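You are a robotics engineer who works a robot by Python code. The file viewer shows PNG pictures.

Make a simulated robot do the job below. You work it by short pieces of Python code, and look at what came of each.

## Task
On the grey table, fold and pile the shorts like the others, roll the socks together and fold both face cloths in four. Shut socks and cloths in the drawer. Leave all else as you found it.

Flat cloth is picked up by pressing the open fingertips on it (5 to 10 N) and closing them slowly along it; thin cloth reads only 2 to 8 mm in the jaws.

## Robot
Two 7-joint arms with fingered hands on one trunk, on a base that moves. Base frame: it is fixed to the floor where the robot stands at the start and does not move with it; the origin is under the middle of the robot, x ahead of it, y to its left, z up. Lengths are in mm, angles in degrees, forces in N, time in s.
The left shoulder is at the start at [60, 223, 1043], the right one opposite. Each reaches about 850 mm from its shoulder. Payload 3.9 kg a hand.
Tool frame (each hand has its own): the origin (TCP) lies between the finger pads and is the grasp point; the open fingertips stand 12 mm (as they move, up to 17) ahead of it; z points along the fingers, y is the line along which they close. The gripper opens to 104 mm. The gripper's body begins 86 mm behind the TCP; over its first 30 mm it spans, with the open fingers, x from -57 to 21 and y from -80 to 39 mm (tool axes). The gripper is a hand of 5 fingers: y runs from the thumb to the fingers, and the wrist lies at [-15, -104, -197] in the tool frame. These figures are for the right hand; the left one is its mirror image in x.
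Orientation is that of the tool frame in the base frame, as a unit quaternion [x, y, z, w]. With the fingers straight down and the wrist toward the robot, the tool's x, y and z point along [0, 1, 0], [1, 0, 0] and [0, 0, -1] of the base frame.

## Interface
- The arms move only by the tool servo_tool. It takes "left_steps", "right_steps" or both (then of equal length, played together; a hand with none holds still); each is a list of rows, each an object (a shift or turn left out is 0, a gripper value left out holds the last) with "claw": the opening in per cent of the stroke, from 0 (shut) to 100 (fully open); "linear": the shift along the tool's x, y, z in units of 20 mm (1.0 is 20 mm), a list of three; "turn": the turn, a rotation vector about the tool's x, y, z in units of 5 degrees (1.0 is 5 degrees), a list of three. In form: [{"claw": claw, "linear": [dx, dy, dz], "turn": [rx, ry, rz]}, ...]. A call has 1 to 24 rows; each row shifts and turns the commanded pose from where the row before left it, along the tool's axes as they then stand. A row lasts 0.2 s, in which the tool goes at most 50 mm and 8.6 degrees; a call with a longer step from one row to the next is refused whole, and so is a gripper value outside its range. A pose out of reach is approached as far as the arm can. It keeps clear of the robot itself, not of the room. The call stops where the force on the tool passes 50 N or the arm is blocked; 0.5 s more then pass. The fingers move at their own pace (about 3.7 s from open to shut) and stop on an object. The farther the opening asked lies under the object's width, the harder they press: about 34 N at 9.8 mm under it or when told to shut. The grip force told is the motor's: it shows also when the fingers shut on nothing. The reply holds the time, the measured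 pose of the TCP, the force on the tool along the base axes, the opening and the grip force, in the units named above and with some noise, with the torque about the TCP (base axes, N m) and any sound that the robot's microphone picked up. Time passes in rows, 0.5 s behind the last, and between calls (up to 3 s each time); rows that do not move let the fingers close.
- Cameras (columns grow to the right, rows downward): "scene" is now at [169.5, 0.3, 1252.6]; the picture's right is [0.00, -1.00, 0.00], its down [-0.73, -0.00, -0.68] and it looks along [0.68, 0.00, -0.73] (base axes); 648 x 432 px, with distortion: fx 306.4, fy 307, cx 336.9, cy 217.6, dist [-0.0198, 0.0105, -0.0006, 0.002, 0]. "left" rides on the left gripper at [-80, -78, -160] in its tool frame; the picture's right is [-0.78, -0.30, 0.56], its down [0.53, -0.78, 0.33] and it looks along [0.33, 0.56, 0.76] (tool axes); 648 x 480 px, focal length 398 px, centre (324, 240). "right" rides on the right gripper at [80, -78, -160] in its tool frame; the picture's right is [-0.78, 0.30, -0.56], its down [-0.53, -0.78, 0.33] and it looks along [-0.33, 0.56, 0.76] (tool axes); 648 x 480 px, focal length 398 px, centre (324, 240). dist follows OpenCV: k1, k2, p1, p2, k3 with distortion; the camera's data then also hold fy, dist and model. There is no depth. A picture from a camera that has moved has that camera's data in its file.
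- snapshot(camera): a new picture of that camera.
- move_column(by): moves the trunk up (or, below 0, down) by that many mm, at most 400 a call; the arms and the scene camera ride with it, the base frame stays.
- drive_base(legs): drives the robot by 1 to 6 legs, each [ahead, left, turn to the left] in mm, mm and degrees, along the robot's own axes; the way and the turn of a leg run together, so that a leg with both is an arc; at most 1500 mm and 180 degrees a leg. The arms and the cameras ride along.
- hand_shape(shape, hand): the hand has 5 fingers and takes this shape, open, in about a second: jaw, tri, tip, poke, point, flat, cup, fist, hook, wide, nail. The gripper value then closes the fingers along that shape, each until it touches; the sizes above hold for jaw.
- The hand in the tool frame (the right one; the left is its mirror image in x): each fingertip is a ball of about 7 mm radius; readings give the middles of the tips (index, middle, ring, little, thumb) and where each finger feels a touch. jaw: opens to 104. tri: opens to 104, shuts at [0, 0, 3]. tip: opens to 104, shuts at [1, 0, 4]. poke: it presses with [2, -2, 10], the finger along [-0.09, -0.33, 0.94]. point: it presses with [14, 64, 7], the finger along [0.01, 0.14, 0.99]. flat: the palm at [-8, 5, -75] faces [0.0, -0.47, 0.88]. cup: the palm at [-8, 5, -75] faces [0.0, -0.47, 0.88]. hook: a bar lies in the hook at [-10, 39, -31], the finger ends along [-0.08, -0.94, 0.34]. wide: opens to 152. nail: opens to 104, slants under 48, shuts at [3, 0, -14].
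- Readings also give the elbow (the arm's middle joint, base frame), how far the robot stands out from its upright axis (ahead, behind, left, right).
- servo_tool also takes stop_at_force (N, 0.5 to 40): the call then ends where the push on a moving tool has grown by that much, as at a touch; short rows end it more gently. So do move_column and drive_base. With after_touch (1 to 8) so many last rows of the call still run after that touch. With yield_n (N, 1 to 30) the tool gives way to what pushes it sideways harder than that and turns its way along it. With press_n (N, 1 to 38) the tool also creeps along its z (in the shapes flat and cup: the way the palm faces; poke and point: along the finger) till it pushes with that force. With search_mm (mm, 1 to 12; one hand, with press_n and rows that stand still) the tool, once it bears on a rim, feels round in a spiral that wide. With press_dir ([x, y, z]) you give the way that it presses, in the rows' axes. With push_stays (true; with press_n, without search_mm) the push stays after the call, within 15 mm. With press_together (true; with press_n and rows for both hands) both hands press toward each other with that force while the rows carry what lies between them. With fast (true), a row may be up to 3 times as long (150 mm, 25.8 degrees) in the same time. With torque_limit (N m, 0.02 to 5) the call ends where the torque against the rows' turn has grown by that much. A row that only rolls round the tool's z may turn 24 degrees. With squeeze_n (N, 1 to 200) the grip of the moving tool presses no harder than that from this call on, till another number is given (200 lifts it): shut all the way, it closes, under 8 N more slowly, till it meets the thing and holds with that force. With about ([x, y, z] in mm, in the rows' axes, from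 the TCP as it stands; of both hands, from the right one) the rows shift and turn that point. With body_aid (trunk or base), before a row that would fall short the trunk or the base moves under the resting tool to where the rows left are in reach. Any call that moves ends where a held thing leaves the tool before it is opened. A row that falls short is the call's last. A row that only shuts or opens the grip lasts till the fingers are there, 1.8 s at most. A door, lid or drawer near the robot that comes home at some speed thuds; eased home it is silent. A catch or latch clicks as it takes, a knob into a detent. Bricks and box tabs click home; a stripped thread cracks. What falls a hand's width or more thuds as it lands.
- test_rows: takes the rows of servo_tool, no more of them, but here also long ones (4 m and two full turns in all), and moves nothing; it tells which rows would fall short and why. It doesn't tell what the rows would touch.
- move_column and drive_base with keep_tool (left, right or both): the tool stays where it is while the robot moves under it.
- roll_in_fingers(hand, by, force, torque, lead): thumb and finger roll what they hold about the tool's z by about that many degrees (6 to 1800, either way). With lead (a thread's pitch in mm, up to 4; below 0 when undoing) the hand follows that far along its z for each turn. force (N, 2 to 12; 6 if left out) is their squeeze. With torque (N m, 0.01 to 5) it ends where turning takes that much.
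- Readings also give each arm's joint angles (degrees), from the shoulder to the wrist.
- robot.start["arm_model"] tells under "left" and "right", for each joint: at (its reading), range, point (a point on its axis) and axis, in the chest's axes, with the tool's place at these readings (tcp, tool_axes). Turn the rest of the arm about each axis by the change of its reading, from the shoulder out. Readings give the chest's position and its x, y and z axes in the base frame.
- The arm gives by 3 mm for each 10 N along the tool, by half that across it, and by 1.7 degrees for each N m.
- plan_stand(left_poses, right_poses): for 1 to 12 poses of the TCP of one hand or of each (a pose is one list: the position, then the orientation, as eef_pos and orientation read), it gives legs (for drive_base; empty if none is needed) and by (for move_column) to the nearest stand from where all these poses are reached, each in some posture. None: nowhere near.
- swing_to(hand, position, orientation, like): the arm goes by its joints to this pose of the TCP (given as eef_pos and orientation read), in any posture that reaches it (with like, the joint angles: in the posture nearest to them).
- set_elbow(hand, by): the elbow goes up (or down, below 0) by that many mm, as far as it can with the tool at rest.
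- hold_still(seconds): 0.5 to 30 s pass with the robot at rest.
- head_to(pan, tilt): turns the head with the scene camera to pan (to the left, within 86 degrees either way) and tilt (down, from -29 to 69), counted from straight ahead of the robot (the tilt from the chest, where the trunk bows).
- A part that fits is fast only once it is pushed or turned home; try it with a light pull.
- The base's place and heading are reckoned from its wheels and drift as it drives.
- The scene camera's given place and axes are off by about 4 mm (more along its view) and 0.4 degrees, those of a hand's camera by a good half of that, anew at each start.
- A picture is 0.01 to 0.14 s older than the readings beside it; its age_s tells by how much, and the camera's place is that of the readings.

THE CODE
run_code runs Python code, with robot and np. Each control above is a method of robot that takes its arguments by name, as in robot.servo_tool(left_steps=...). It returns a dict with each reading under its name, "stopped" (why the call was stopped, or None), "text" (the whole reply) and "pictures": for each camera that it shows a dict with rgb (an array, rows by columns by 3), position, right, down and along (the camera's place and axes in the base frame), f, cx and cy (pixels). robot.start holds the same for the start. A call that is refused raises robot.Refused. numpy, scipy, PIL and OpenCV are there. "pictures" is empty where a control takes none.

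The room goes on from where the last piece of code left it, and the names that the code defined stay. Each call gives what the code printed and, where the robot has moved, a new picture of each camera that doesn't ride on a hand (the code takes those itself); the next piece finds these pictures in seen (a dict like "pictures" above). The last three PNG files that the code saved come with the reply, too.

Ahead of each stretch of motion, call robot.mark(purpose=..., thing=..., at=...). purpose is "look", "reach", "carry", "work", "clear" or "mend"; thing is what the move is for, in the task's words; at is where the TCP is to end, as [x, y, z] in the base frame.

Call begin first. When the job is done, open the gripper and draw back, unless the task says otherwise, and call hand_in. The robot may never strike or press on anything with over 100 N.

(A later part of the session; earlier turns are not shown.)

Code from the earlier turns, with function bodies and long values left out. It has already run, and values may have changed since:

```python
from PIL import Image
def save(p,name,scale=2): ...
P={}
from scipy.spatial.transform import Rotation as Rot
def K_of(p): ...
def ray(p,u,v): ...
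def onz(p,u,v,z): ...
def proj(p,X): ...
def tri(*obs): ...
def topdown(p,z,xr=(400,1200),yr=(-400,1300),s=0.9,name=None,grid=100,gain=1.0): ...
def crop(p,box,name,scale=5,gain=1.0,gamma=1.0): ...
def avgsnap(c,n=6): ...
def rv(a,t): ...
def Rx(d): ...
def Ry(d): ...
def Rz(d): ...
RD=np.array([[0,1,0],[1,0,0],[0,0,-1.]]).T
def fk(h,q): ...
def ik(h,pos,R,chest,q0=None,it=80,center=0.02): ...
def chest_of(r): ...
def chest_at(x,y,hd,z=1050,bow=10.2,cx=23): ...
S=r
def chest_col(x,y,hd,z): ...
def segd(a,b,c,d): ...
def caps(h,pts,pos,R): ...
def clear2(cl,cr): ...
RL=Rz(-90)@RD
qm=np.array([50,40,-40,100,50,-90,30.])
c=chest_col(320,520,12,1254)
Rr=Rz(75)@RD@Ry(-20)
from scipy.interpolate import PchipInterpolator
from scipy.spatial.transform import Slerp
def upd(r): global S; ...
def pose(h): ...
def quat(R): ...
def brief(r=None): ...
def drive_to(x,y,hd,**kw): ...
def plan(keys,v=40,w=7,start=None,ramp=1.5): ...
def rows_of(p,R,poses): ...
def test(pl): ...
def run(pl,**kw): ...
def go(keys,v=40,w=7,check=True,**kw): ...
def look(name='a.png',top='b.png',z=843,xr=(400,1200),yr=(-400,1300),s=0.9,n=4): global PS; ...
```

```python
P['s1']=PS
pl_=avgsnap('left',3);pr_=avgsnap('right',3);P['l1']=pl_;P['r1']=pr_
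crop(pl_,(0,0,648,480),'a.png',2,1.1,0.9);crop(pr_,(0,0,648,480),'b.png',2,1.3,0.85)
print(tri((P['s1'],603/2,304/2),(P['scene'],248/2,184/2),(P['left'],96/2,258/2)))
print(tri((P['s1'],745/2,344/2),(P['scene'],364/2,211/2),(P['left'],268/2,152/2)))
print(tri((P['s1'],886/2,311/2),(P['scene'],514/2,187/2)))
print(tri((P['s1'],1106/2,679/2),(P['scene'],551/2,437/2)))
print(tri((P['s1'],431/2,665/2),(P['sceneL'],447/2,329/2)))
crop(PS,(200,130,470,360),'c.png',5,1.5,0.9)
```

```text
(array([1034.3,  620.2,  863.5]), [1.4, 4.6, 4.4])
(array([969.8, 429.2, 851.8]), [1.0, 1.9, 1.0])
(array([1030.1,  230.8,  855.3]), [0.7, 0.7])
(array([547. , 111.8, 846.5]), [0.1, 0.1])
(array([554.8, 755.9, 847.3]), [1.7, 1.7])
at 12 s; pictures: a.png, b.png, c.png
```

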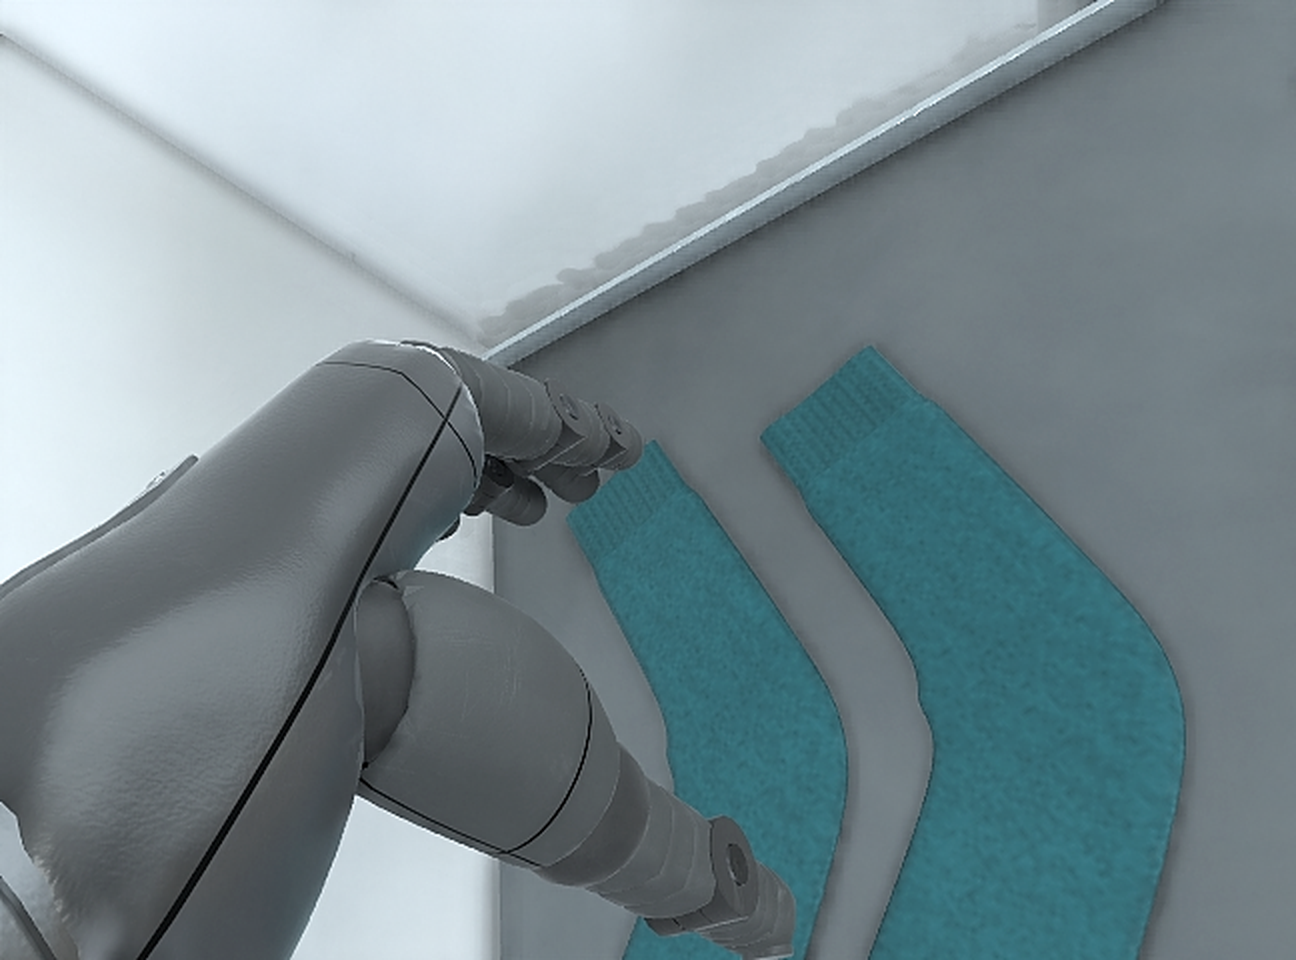

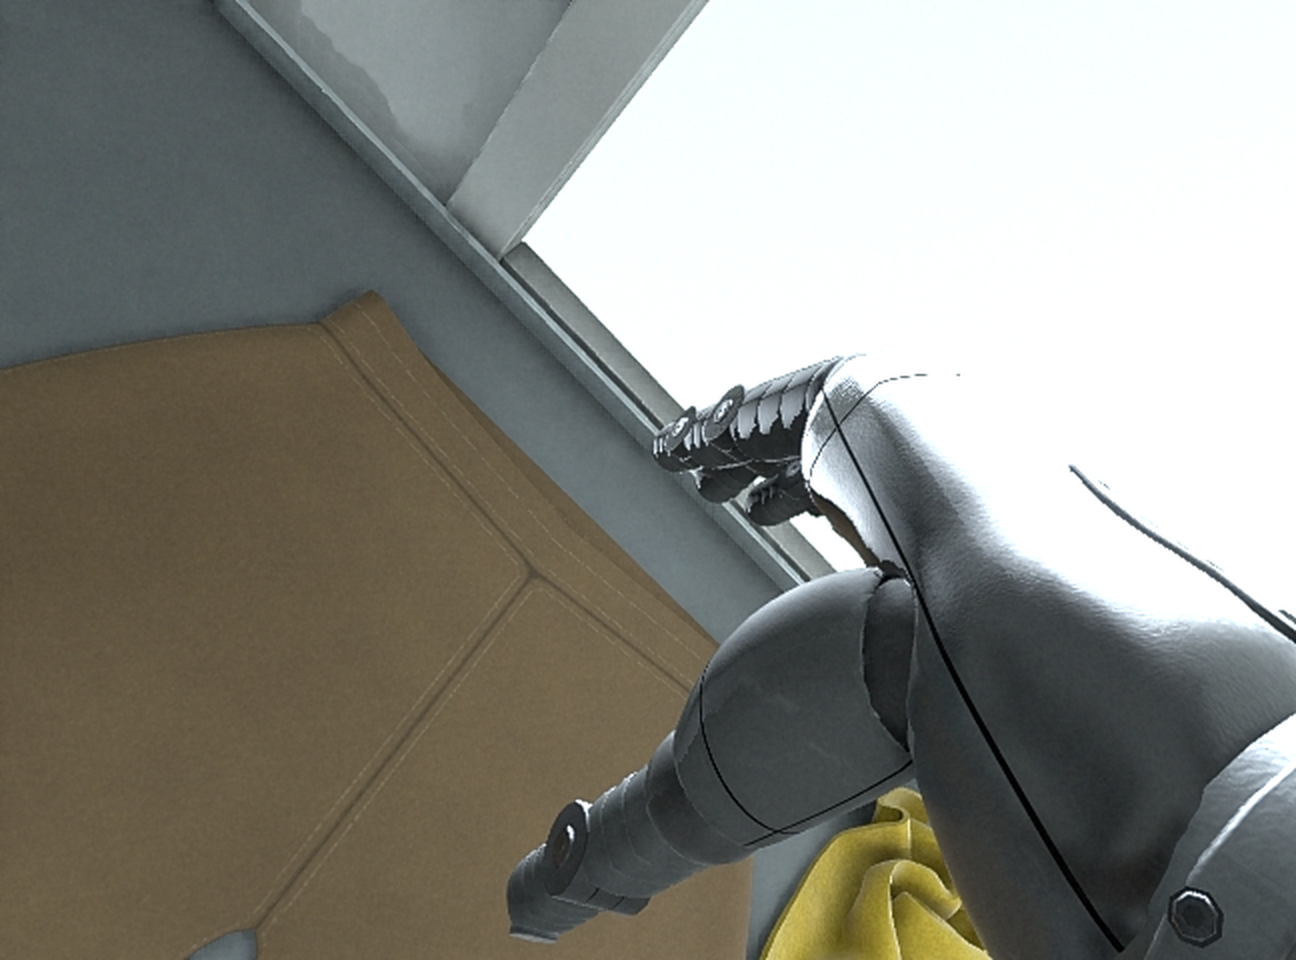

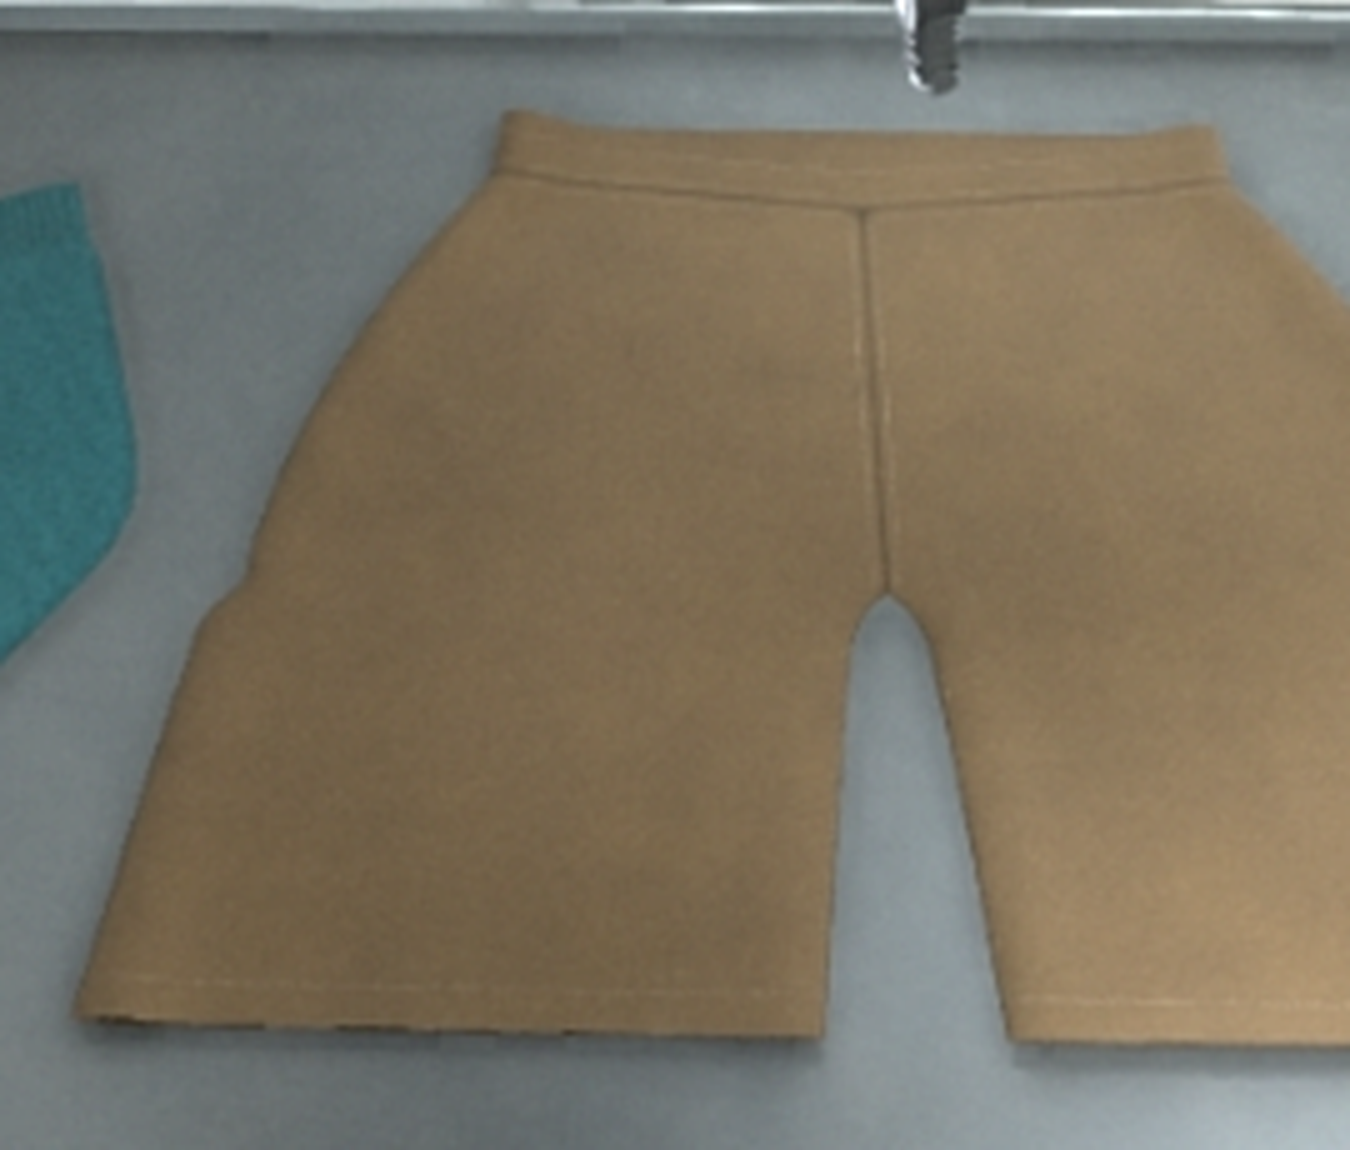

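```python
s1=P['s1']
def c5(u,v): return 200+u/5-0.4,130+v/5-0.4
print('waist corner',tri((s1,*c5(508,112)),(P['r1'],372/2,291/2)))
print('band low corner',tri((s1,*c5(497,176)),(P['r1'],320/2,322/2)))
print('band mid',tri((s1,*c5(862,211)),(P['r1'],533/2,575/2)))
print('crotch',tri((s1,*c5(888,594)),(P['r1'],256/2,929/2)))
print('sock cuff',tri((s1,430/2,334/2),(P['l1'],872/2,346/2)),tri((s1,370/2,346/2),(P['l1'],761/2,436/2)))
for n,(u,v) in dict(hemLo=(78,1018),hemLi=(823,1038),hemRi=(1010,1042),notch=(200,625),hip=(330,380),wR=(1212,127),wRl=(1228,180)).items(): print(n,onz(s1,*c5(u,v),847).round())
print(onz(s1,1106/2,679/2,847).round())
```

```text
waist corner (array([1039.5,  621.7,  857.4]), [1.8, 1.8])
band low corner (array([1006. ,  627.8,  842. ]), [0.8, 0.8])
band mid (array([967.7, 428.5, 857.2]), [2.4, 2.4])
crotch (array([742. , 429.6, 848.5]), [2.3, 2.3])
sock cuff (array([985.9, 852.5, 854.9]), [1.1, 1.1]) (array([960.5, 927.6, 856.6]), [0.6, 0.6])
hemLo [555. 756. 847.]
hemLi [550. 470. 847.]
hemRi [549. 399. 847.]
notch [725. 739. 847.]
hip [861. 700. 847.]
wR [1042.  229.  847.]
wRl [1001.  228.  847.]
[547. 112. 847.]
at 12 s; pictures: none, as the robot has not moved
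```

```python
Rr=Rz(80)@RD@Ry(-18)
c=chest_of(S);q0=np.array(S['right_joint angles'])
for tgt in ([860,520,1020],[900,540,1000],[950,570,950]):
    q1,e,_=ik('right',tgt,Rr,c,qm);print(tgt,q1.round(),round(e))
    for f in np.linspace(0,1,9):
        p,R,pts,_=fk('right',q0+(q1-q0)*f);print('   ',(c[1]@p+c[0]).round(),(c[1]@(p+R@[80,-78,-160])+c[0]).round())
print(ik('right',[1003,587,858],Rr,c,qm)[:2])
```

```text
[860, 520, 1020] [ 56.  38. -52. 104.  62. -70. -20.] 0
    [ 825.  459. 1140.] [ 731.  520. 1300.]
    [ 749.  557. 1146.] [ 730.  528. 1338.]
    [ 696.  623. 1219.] [ 765.  515. 1367.]
    [ 708.  645. 1317.] [ 819.  489. 1356.]
    [ 788.  630. 1377.] [ 862.  467. 1300.]
    [ 893.  596. 1356.] [ 865.  456. 1223.]
    [ 960.  563. 1255.] [ 827.  457. 1160.]
    [ 949.  539. 1122.] [ 770.  463. 1135.]
    [ 860.  520. 1020.] [ 723.  465. 1147.]
[900, 540, 1000] [ 58.  32. -53.  92.  61. -67. -26.] 0
    [ 825.  459. 1140.] [ 731.  520. 1300.]
    [ 756.  558. 1146.] [ 737.  531. 1338.]
    [ 710.  627. 1217.] [ 777.  520. 1366.]
    [ 729.  654. 1314.] [ 837.  497. 1356.]
    [ 815.  641. 1372.] [ 886.  474. 1299.]
    [ 926.  607. 1348.] [ 896.  464. 1219.]
    [ 998.  572. 1243.] [ 863.  467. 1150.]
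    [ 988.  551. 1106.] [ 808.  477. 1119.]
    [ 900.  540. 1000.] [ 763.  485. 1127.]
[950, 570, 950] [ 59.  23. -56.  73.  62. -59. -36.] 0
    [ 825.  459. 1140.] [ 731.  520. 1300.]
    [ 765.  559. 1143.] [ 747.  536. 1336.]
    [ 731.  633. 1210.] [ 796.  530. 1362.]
    [ 761.  667. 1301.] [ 865.  509. 1349.]
    [ 856.  659. 1354.] [ 922.  487. 1290.]
    [ 973.  625. 1324.] [ 940.  476. 1202.]
    [1049.  588. 1211.] [ 912.  481. 1122.]
    [1040.  569. 1064.] [ 859.  498. 1079.]
    [950. 570. 950.] [ 813.  515. 1077.]
(array([ 60.21802421,   9.0397678 , -55.79467832,  38.15888191,
        70.45122697, -46.30425804, -60.44330587]), np.float64(0.024555735385810597))
at 12 s; pictures: none, as the robot has not moved
```

```python
robot.mark(purpose='reach',thing='shorts, left side at waistband and hem',at=[1003,587,880])
q1,e,_=ik('right',[880,530,1010],Rr,chest_of(S),qm)
r=upd(robot.swing_to(hand='right',position=[880,530,1010],orientation=quat(Rr),like=q1.round(1).tolist()));brief()
RL1=Rz(-90)@RD
keys={'left':[([620,730,930],RL1,58),([590,712,880],RL1,58)],'right':[([975,577,925],Rr,58),([998,587,882],Rr,58)]}
r=go(keys,v=40,w=8);brief()
look(top=None)
pl_=avgsnap('left',2);pr_=avgsnap('right',2)
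crop(pl_,(0,0,648,480),'b.png',1.6,1.1,0.9);crop(pr_,(0,0,648,480),'c.png',1.6,1.3,0.85)
```

```text
t 19.0 stopped: None base [337.6, 521.0, 12.4] chest [311.8, 517.0, 1254.8]
  left [783.2, 876.5, 1084.0] F [-0.1, 0.2, 0.0] open 103.7 grip 0.0 q [52, 43, -33, 110, 44, -96, 37] elb [457.0, 996.0, 1116.0]
  right [880.0, 530.2, 1010.5] F [0.2, -0.1, -0.2] open 103.7 grip 0.0 q [57, 35, -52, 99, 61, -69, -23] elb [666.0, 186.0, 1112.0]
t 23.5 stopped: None base [337.6, 521.0, 12.4] chest [311.5, 517.3, 1254.7]
  left [590.0, 711.7, 881.0] F [0.0, -0.1, 0.0] open 59.4 grip 0.0 q [23, 46, -43, 119, 79, -76, -53] elb [356.0, 988.0, 1044.0]
  right [997.8, 587.4, 881.7] F [0.1, 0.0, 0.1] open 60.1 grip 0.0 q [60, 12, -54, 46, 66, -50, -54] elb [686.0, 318.1, 1100.0]
   left joints allow a turn about the tool's z of : [200.0, -150.0]
   right joints allow a turn about the tool's z of : [130.0, -20.0]
at 24 s; pictures: scene, a.png, b.png, c.png
```

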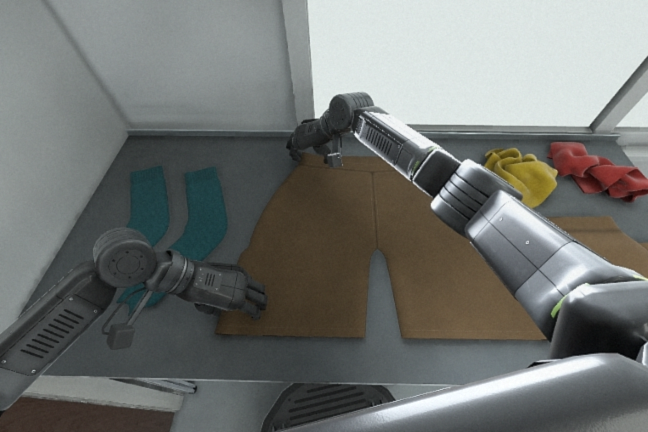

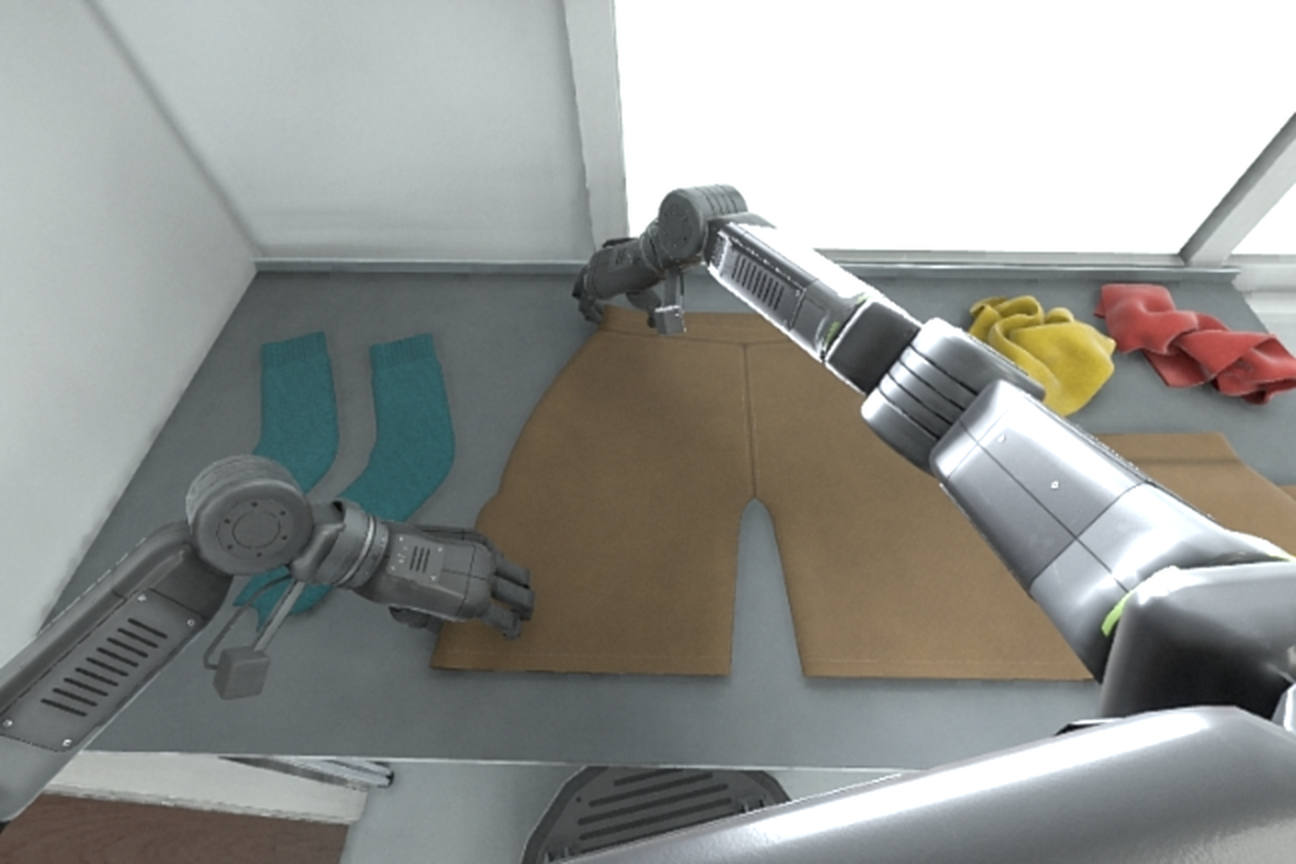

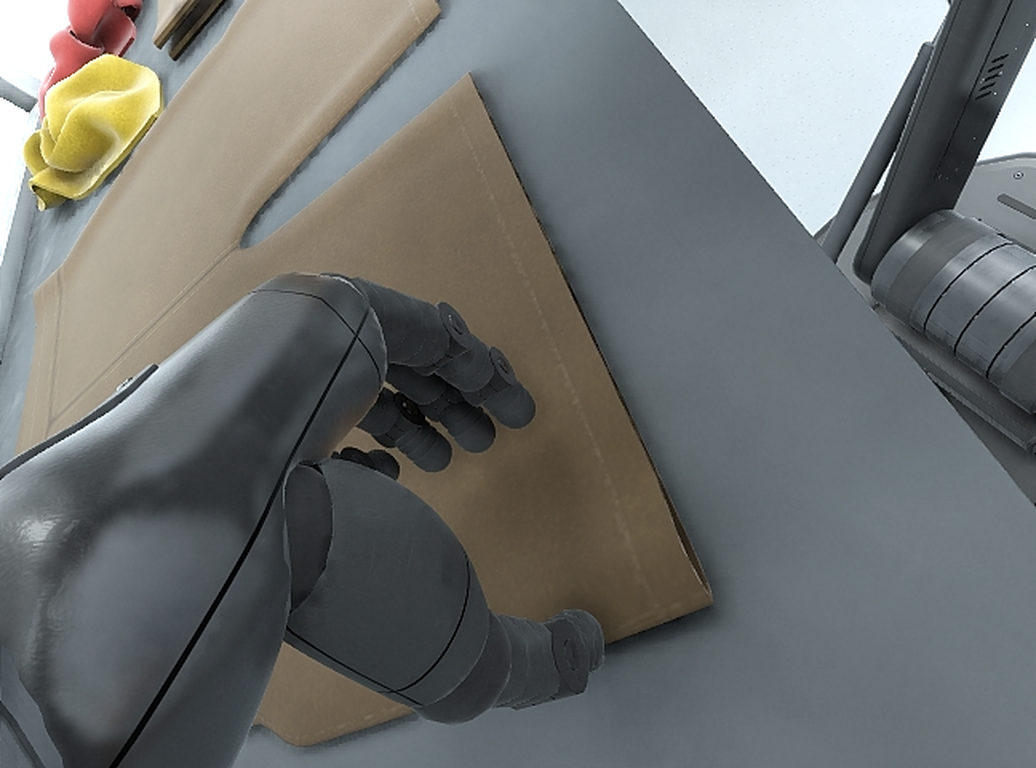

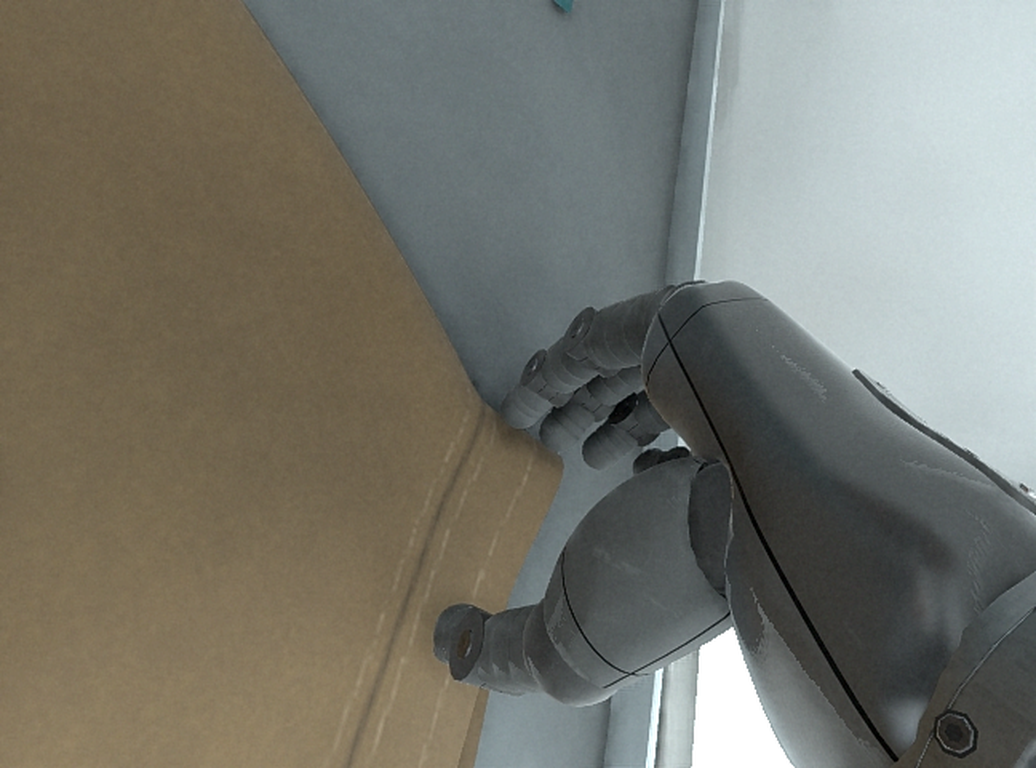

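```python
def tips(h):
    p,R=pose(h);return (np.array(S[h+'_fingertips'])@R.T+p).round(1)
print(tips('left'));print(tips('right'));print(S['left_fingertips'])
print('hem corner',tri((pl_,712/1.6,602/1.6),(s1,*c5(78,1018))))
print('hem inner',tri((pl_,470/1.6,74/1.6),(s1,*c5(823,1038))))
print('crotch',tri((pl_,240/1.6,246/1.6),(s1,*c5(888,594))))
print('waist',tri((pr_,562/1.6,459/1.6),(P['r1'],372/2,291/2)),tri((pr_,486/1.6,403/1.6),(P['r1'],320/2,322/2)))
```

```text
[[584.3 674.7 876.9]
 [600.8 675.2 877.3]
 [617.  673.8 881.9]
 [632.9 675.9 892.3]
 [589.8 747.9 878.9]]
[[ 999.   625.3  875.9]
 [1015.5  621.7  880.7]
 [1029.1  620.4  890.9]
 [1039.7  616.8  905.3]
 [ 991.8  549.9  879.3]]
[[-5.8, 37.0, 4.2], [10.7, 36.5, 3.8], [26.9, 38.0, -0.8], [42.8, 35.9, -11.2], [-0.1, -36.2, 2.0]]
hem corner (array([556.7, 754.2, 851.3]), [2.6, 2.6])
hem inner (array([551.3, 470.4, 853.8]), [2.8, 2.8])
crotch (array([741.1, 433.3, 853.4]), [2.3, 2.3])
waist (array([1026.1,  614.8,  876.9]), [0.9, 0.9]) (array([989.9, 619.8, 870.1]), [1.1, 1.1])
at 24 s; pictures: none, as the robot has not moved
```

```python
robot.mark(purpose='reach',thing='shorts, left side at waistband and hem',at=[1005,587,857])
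L=[{'linear':[0,0,0.35]},{'linear':[0,0,0.3]}]+[{} for i in range(7)]
Rr_=[{'linear':[0,0.1,0.3]},{'linear':[0,0.05,0.2]}]+[{} for i in range(7)]
L=[dict(r,claw=58) for r in L];Rr_=[dict(r,claw=58) for r in Rr_]
r=upd(robot.servo_tool(left_steps=L,right_steps=Rr_,press_n=7));print(r['text'])
print(tips('left'));print(tips('right'))
def hands(s=1.5,which=('left','right')):
    global PL,PR
    ims=[]
    for h in which:
        p=avgsnap(h,2)
        if h=='left':PL=p
        else:PR=p
        ims.append(crop(p,(0,0,648,480),'_t.jpg',s,1.1 if h=='left' else 1.3,0.85))
    im=Image.new('RGB',(sum(i.width for i in ims),ims[0].height));x=0
    for i in ims: im.paste(i,(x,0));x+=i.width
    im.save('c.png')
hands(1.3)
```

```text
t: 25.7
left_eef_pos: [589.9, 710.7, 867.7]
left_orientation: [1.0, 0.002, 0.003, 0.005]
left_force: [-0.1, 1.0, 6.9]
left_mean force: [-0.07, 1.14, 8.46]
left_moment: [-0.21, -0.06, 0.01]
left_opening: 59.4
left_finger_force: 0.0
left_shape: jaw
left_fingertips: [[-5.8, 37.0, 4.2], [10.7, 36.5, 3.8], [26.9, 38.0, -0.8], [42.8, 35.9, -11.2], [0.0, -38.2, 2.7]]
left_joint angles: [22.0, 45.9, -43.3, 116.8, 78.5, -74.4, -55.5]
left_elbow: [353.0, 985.0, 1040.0]
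right_eef_pos: [1003.4, 589.7, 869.3]
right_orientation: [0.087, 0.984, -0.012, 0.156]
right_force: [-1.5, -1.8, 6.5]
right_mean force: [-2.11, -1.24, 6.45]
right_moment: [0.11, 0.07, 0.0]
right_opening: 60.1
right_finger_force: 0.0
right_shape: jaw
right_fingertips: [[6.9, 37.5, 3.7], [-10.6, 36.9, 4.4], [-26.7, 37.9, -1.2], [-41.7, 36.2, -11.4], [0.2, -38.0, 2.6]]
right_touch: [[10.3, 40.5, 13.1], -, -, -, -]
right_joint angles: [59.9, 9.0, -52.7, 40.0, 67.3, -48.3, -59.2]
right_elbow: [685.0, 333.0, 1101.0]
left joints allow a turn about the tool's z of: [200.0, -140.0]
right joints allow a turn about the tool's z of: [120.0, -10.0]
trunk travel left (down, up): [-368.0, 23.0]
robot x, y, heading: [337.6, 521.0, 12.4]
stands out: [720.0, 320.0, 530.0, 340.0]
chest position: [309.6, 517.0, 1254.8]
chest axes: [[0.9769, 0.2135, -0.0024], [-0.2135, 0.9769, -0.0008], [0.0022, 0.0013, 1.0]]
head pan, tilt: [-12.1, 55.0]
[[584.3 673.6 863.8]
 [600.8 674.2 864.3]
 [616.9 672.8 869. ]
 [632.8 675.1 879.5]
 [589.8 748.9 864.6]]
[[1004.6  627.6  863.8]
 [1021.1  624.   868.5]
 [1034.7  622.6  878.8]
 [1045.3  618.9  893.2]
 [ 997.4  552.2  866.6]]
at 26 s; pictures: scene, c.png
```

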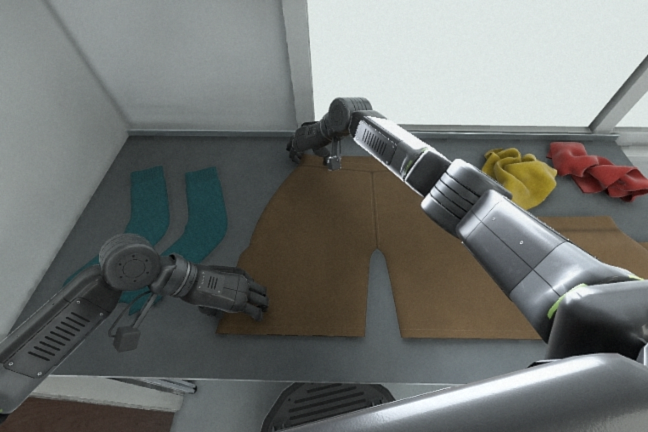

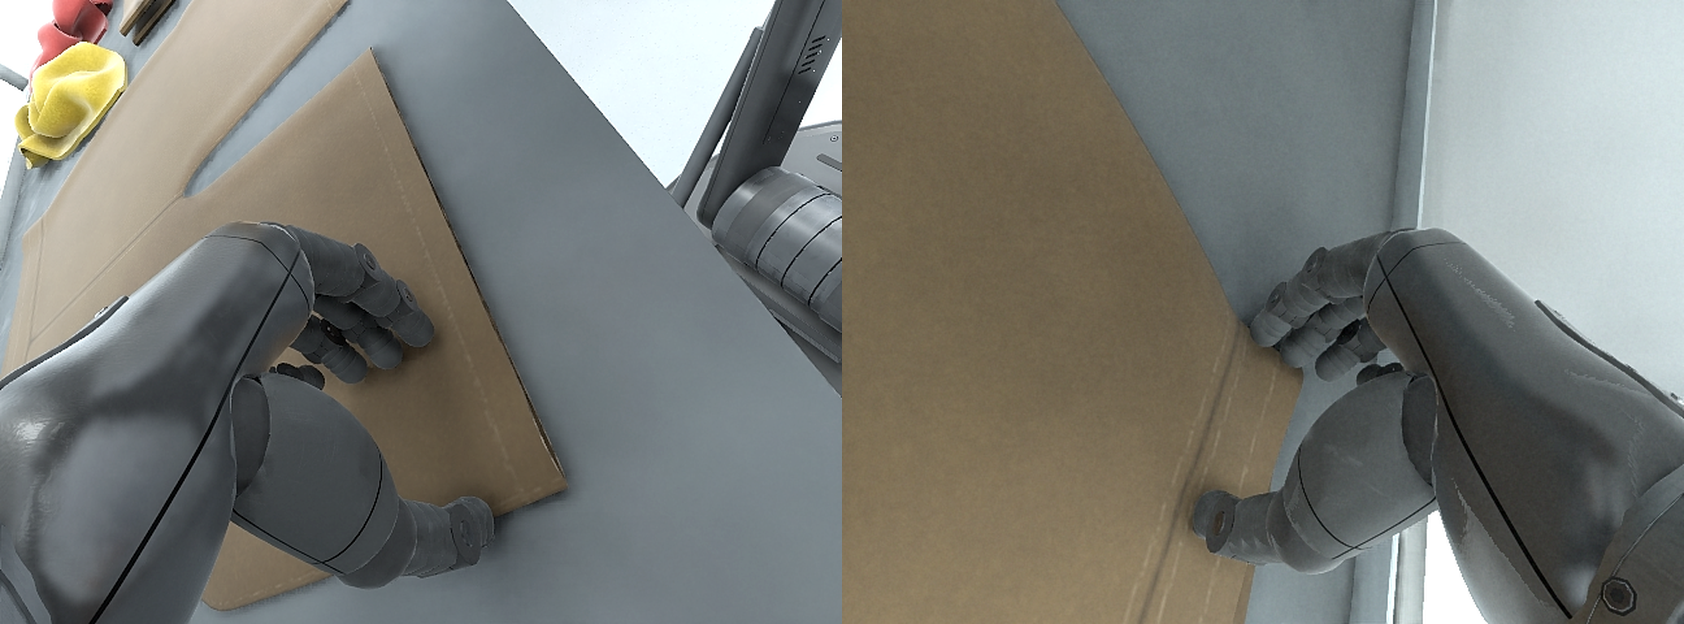

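```python
ZT=852
def close_rows(c0,shift,step=5,hold=4):
    n=int(np.ceil(c0/step));m=max(1,n-2)
    return [{'claw':max(0,c0-step*(i+1)),'linear':[0,shift/m/20 if i<m else 0,0]} for i in range(n)]+[{'claw':0} for i in range(hold)]
robot.mark(purpose='work',thing='shorts: pinch the left side',at=[1000,565,868])
r=upd(robot.servo_tool(left_steps=close_rows(58,25),right_steps=close_rows(58,-25),press_n=7));brief()
print(tips('left'));print(tips('right'))
hands(1.3)
```

```text
t 29.8 stopped: None base [337.6, 521.0, 12.4] chest [309.8, 516.8, 1254.8]
  left [589.2, 685.0, 868.0] F [-1.0, 0.6, 6.8] open 9.0 grip 34.1 q [23, 42, -46, 118, 75, -75, -51] elb [364.0, 972.0, 1029.0]
  right [1001.5, 566.6, 870.3] F [3.0, 0.2, 9.4] open 11.5 grip 33.8 q [58, 13, -52, 46, 67, -49, -58] elb [682.0, 307.0, 1093.0]
   left_mean force : [0.37, 0.73, 7.78]
   right_mean force : [1.18, 0.98, 8.22]
   right_touch : [[13.6, 15.0, 12.2], None, None, None, None]
   left joints allow a turn about the tool's z of : [210.0, -130.0]
   right joints allow a turn about the tool's z of : [130.0, -20.0]
[[586.5 669.2 863.8]
 [601.1 673.  865.2]
 [616.9 677.3 867.7]
 [631.8 675.4 880.3]
 [590.5 683.9 869.7]]
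[[ 997.1  582.2  863.3]
 [1016.5  579.7  871.6]
 [1029.5  571.8  878.1]
 [1039.6  570.1  895.1]
 [ 998.3  567.2  870. ]]
at 30 s; pictures: scene, c.png
```

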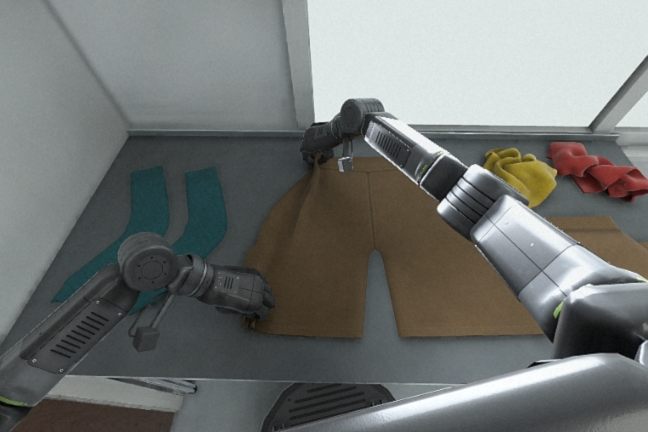

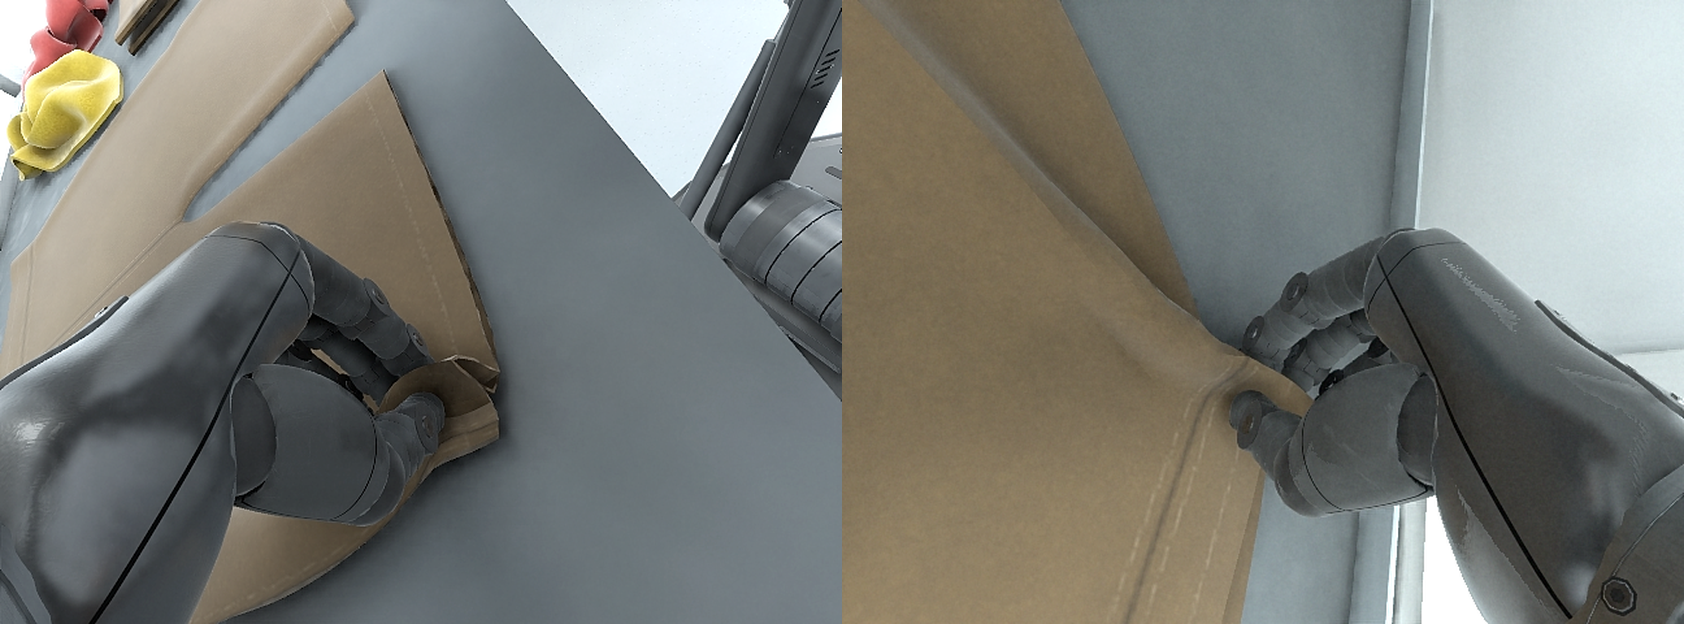

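```python
robot.mark(purpose='work',thing='shorts: fold left half over the right',at=[590,535,1060])
keys={'left':[([590,665,915],RL1),([590,600,1005],RL1),([590,535,1060],RL1)],'right':[([1000,556,892],Rr),([998,536,922],Rr),([996,514,945],Rr)]}
r=go(keys,v=28);brief()
look(top=None);hands(1.3)
```

```text
t 33.3 stopped: None base [337.6, 521.0, 12.4] chest [312.4, 515.8, 1254.2]
  left [590.7, 534.1, 1055.3] F [0.7, -0.2, -1.0] open 4.3 grip 34.0 q [50, 14, -51, 127, 75, -96, -9] elb [538.0, 859.0, 1059.0]
  right [995.5, 511.7, 938.1] F [-0.4, -0.1, -0.2] open 10.8 grip 15.5 q [59, 24, -50, 62, 68, -60, -52] elb [684.0, 246.0, 1108.0]
   left joints allow a turn about the tool's z of : [190.0, -150.0]
   right joints allow a turn about the tool's z of : [170.0, -40.0]
at 33 s; pictures: scene, a.png, c.png
```

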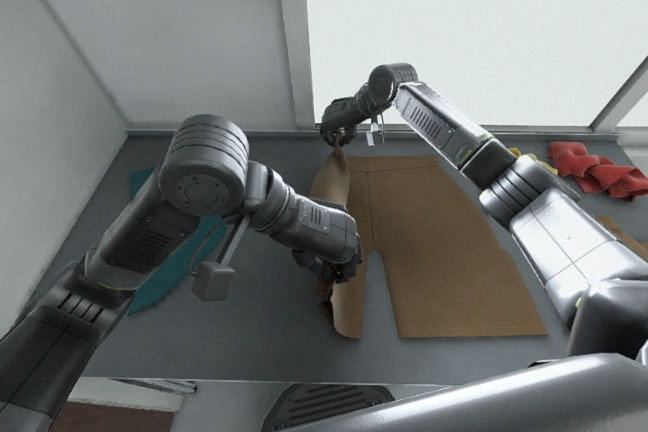

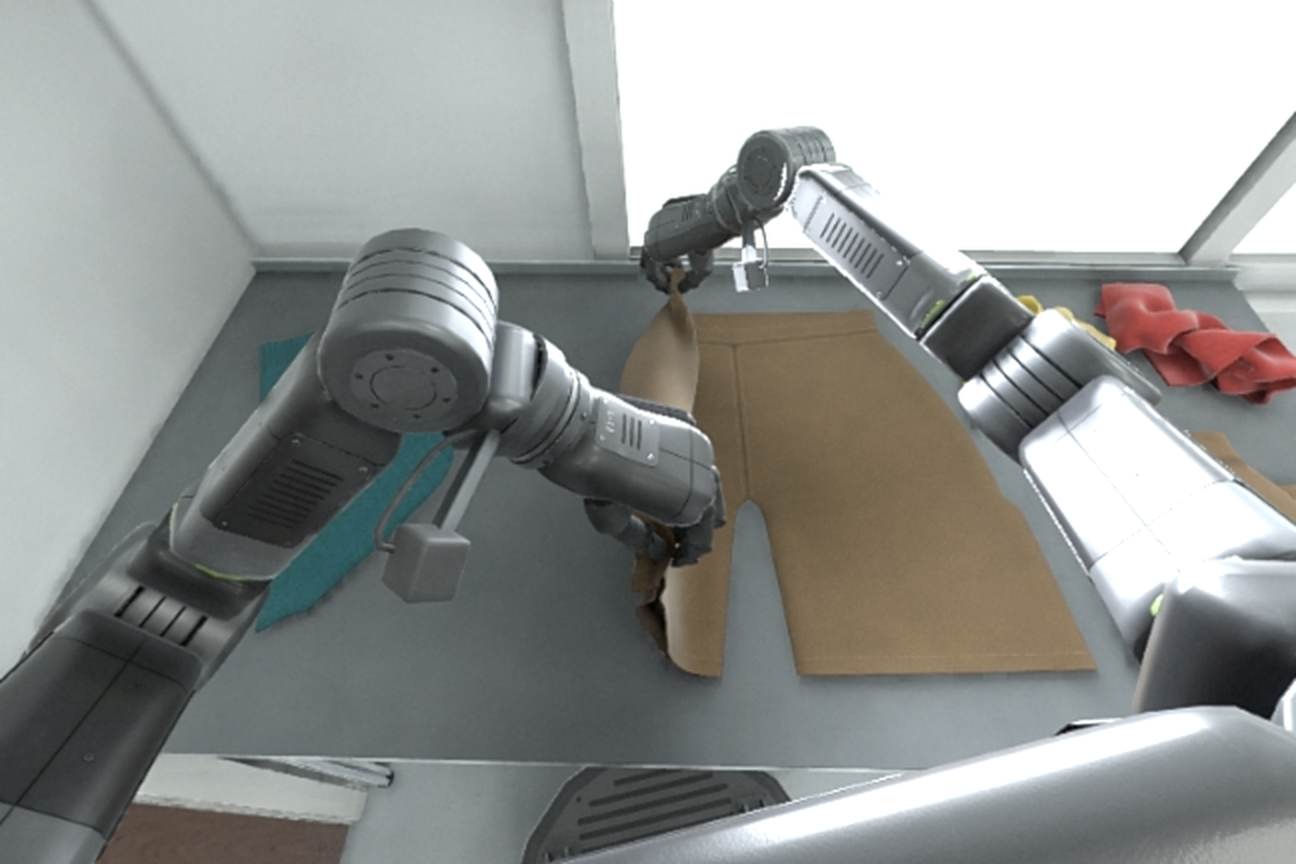

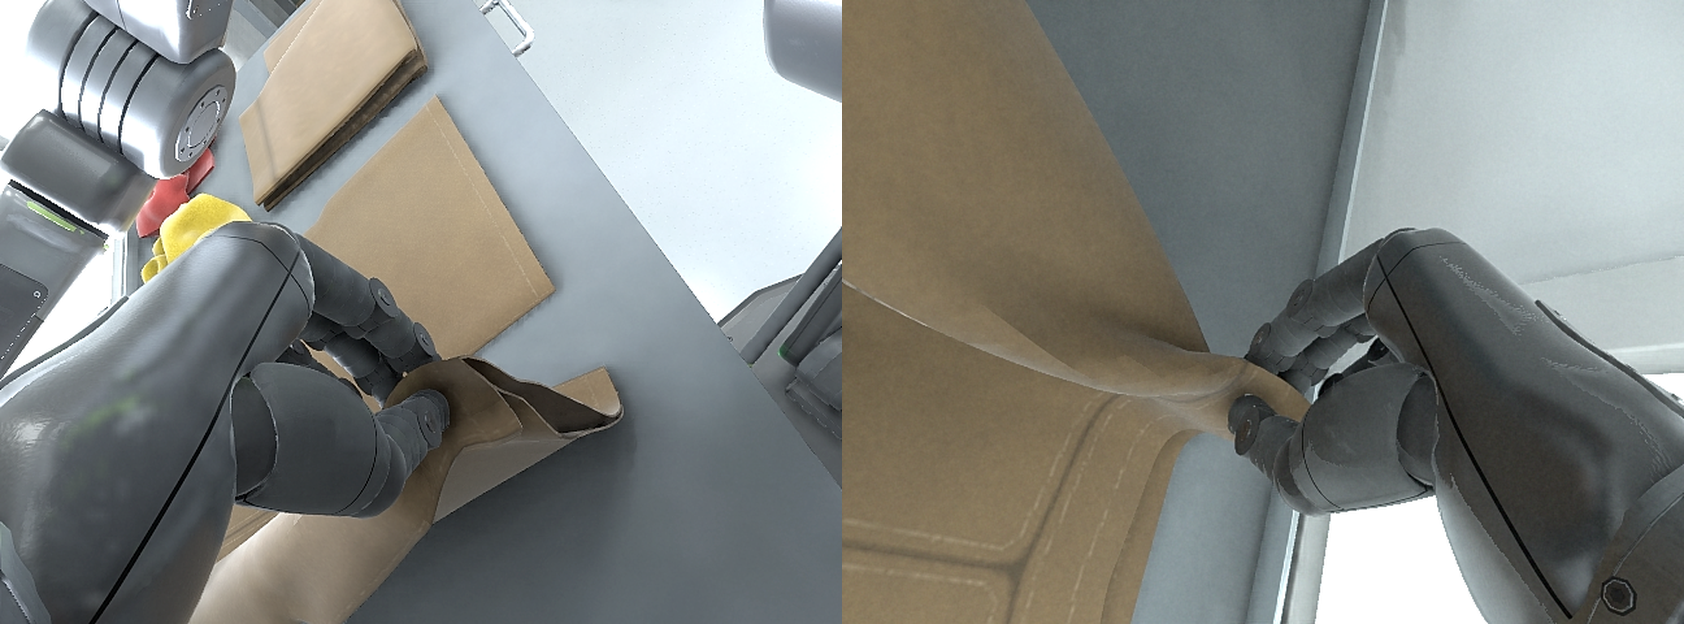

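```python
robot.mark(purpose='work',thing='shorts: fold left half over the right',at=[590,385,1055])
r=drive_to(336,377,12.4);brief()
look(z=855,xr=(480,1120),yr=(-100,800),s=1.6);hands(1.3)
```

```text
t 35.3 stopped: None base [337.8, 371.1, 12.9] chest [311.6, 362.7, 1254.2]
  left [589.3, 382.5, 1055.5] F [0.9, -0.1, -1.0] open 4.3 grip 34.0 q [50, 14, -51, 127, 75, -96, -9] elb [535.0, 709.0, 1059.0]
  right [993.7, 361.9, 937.8] F [-0.6, 0.0, -0.4] open 10.8 grip 15.2 q [59, 24, -50, 62, 68, -60, -52] elb [684.0, 96.0, 1108.0]
at 36 s; pictures: scene, a.png, b.png, c.png
```

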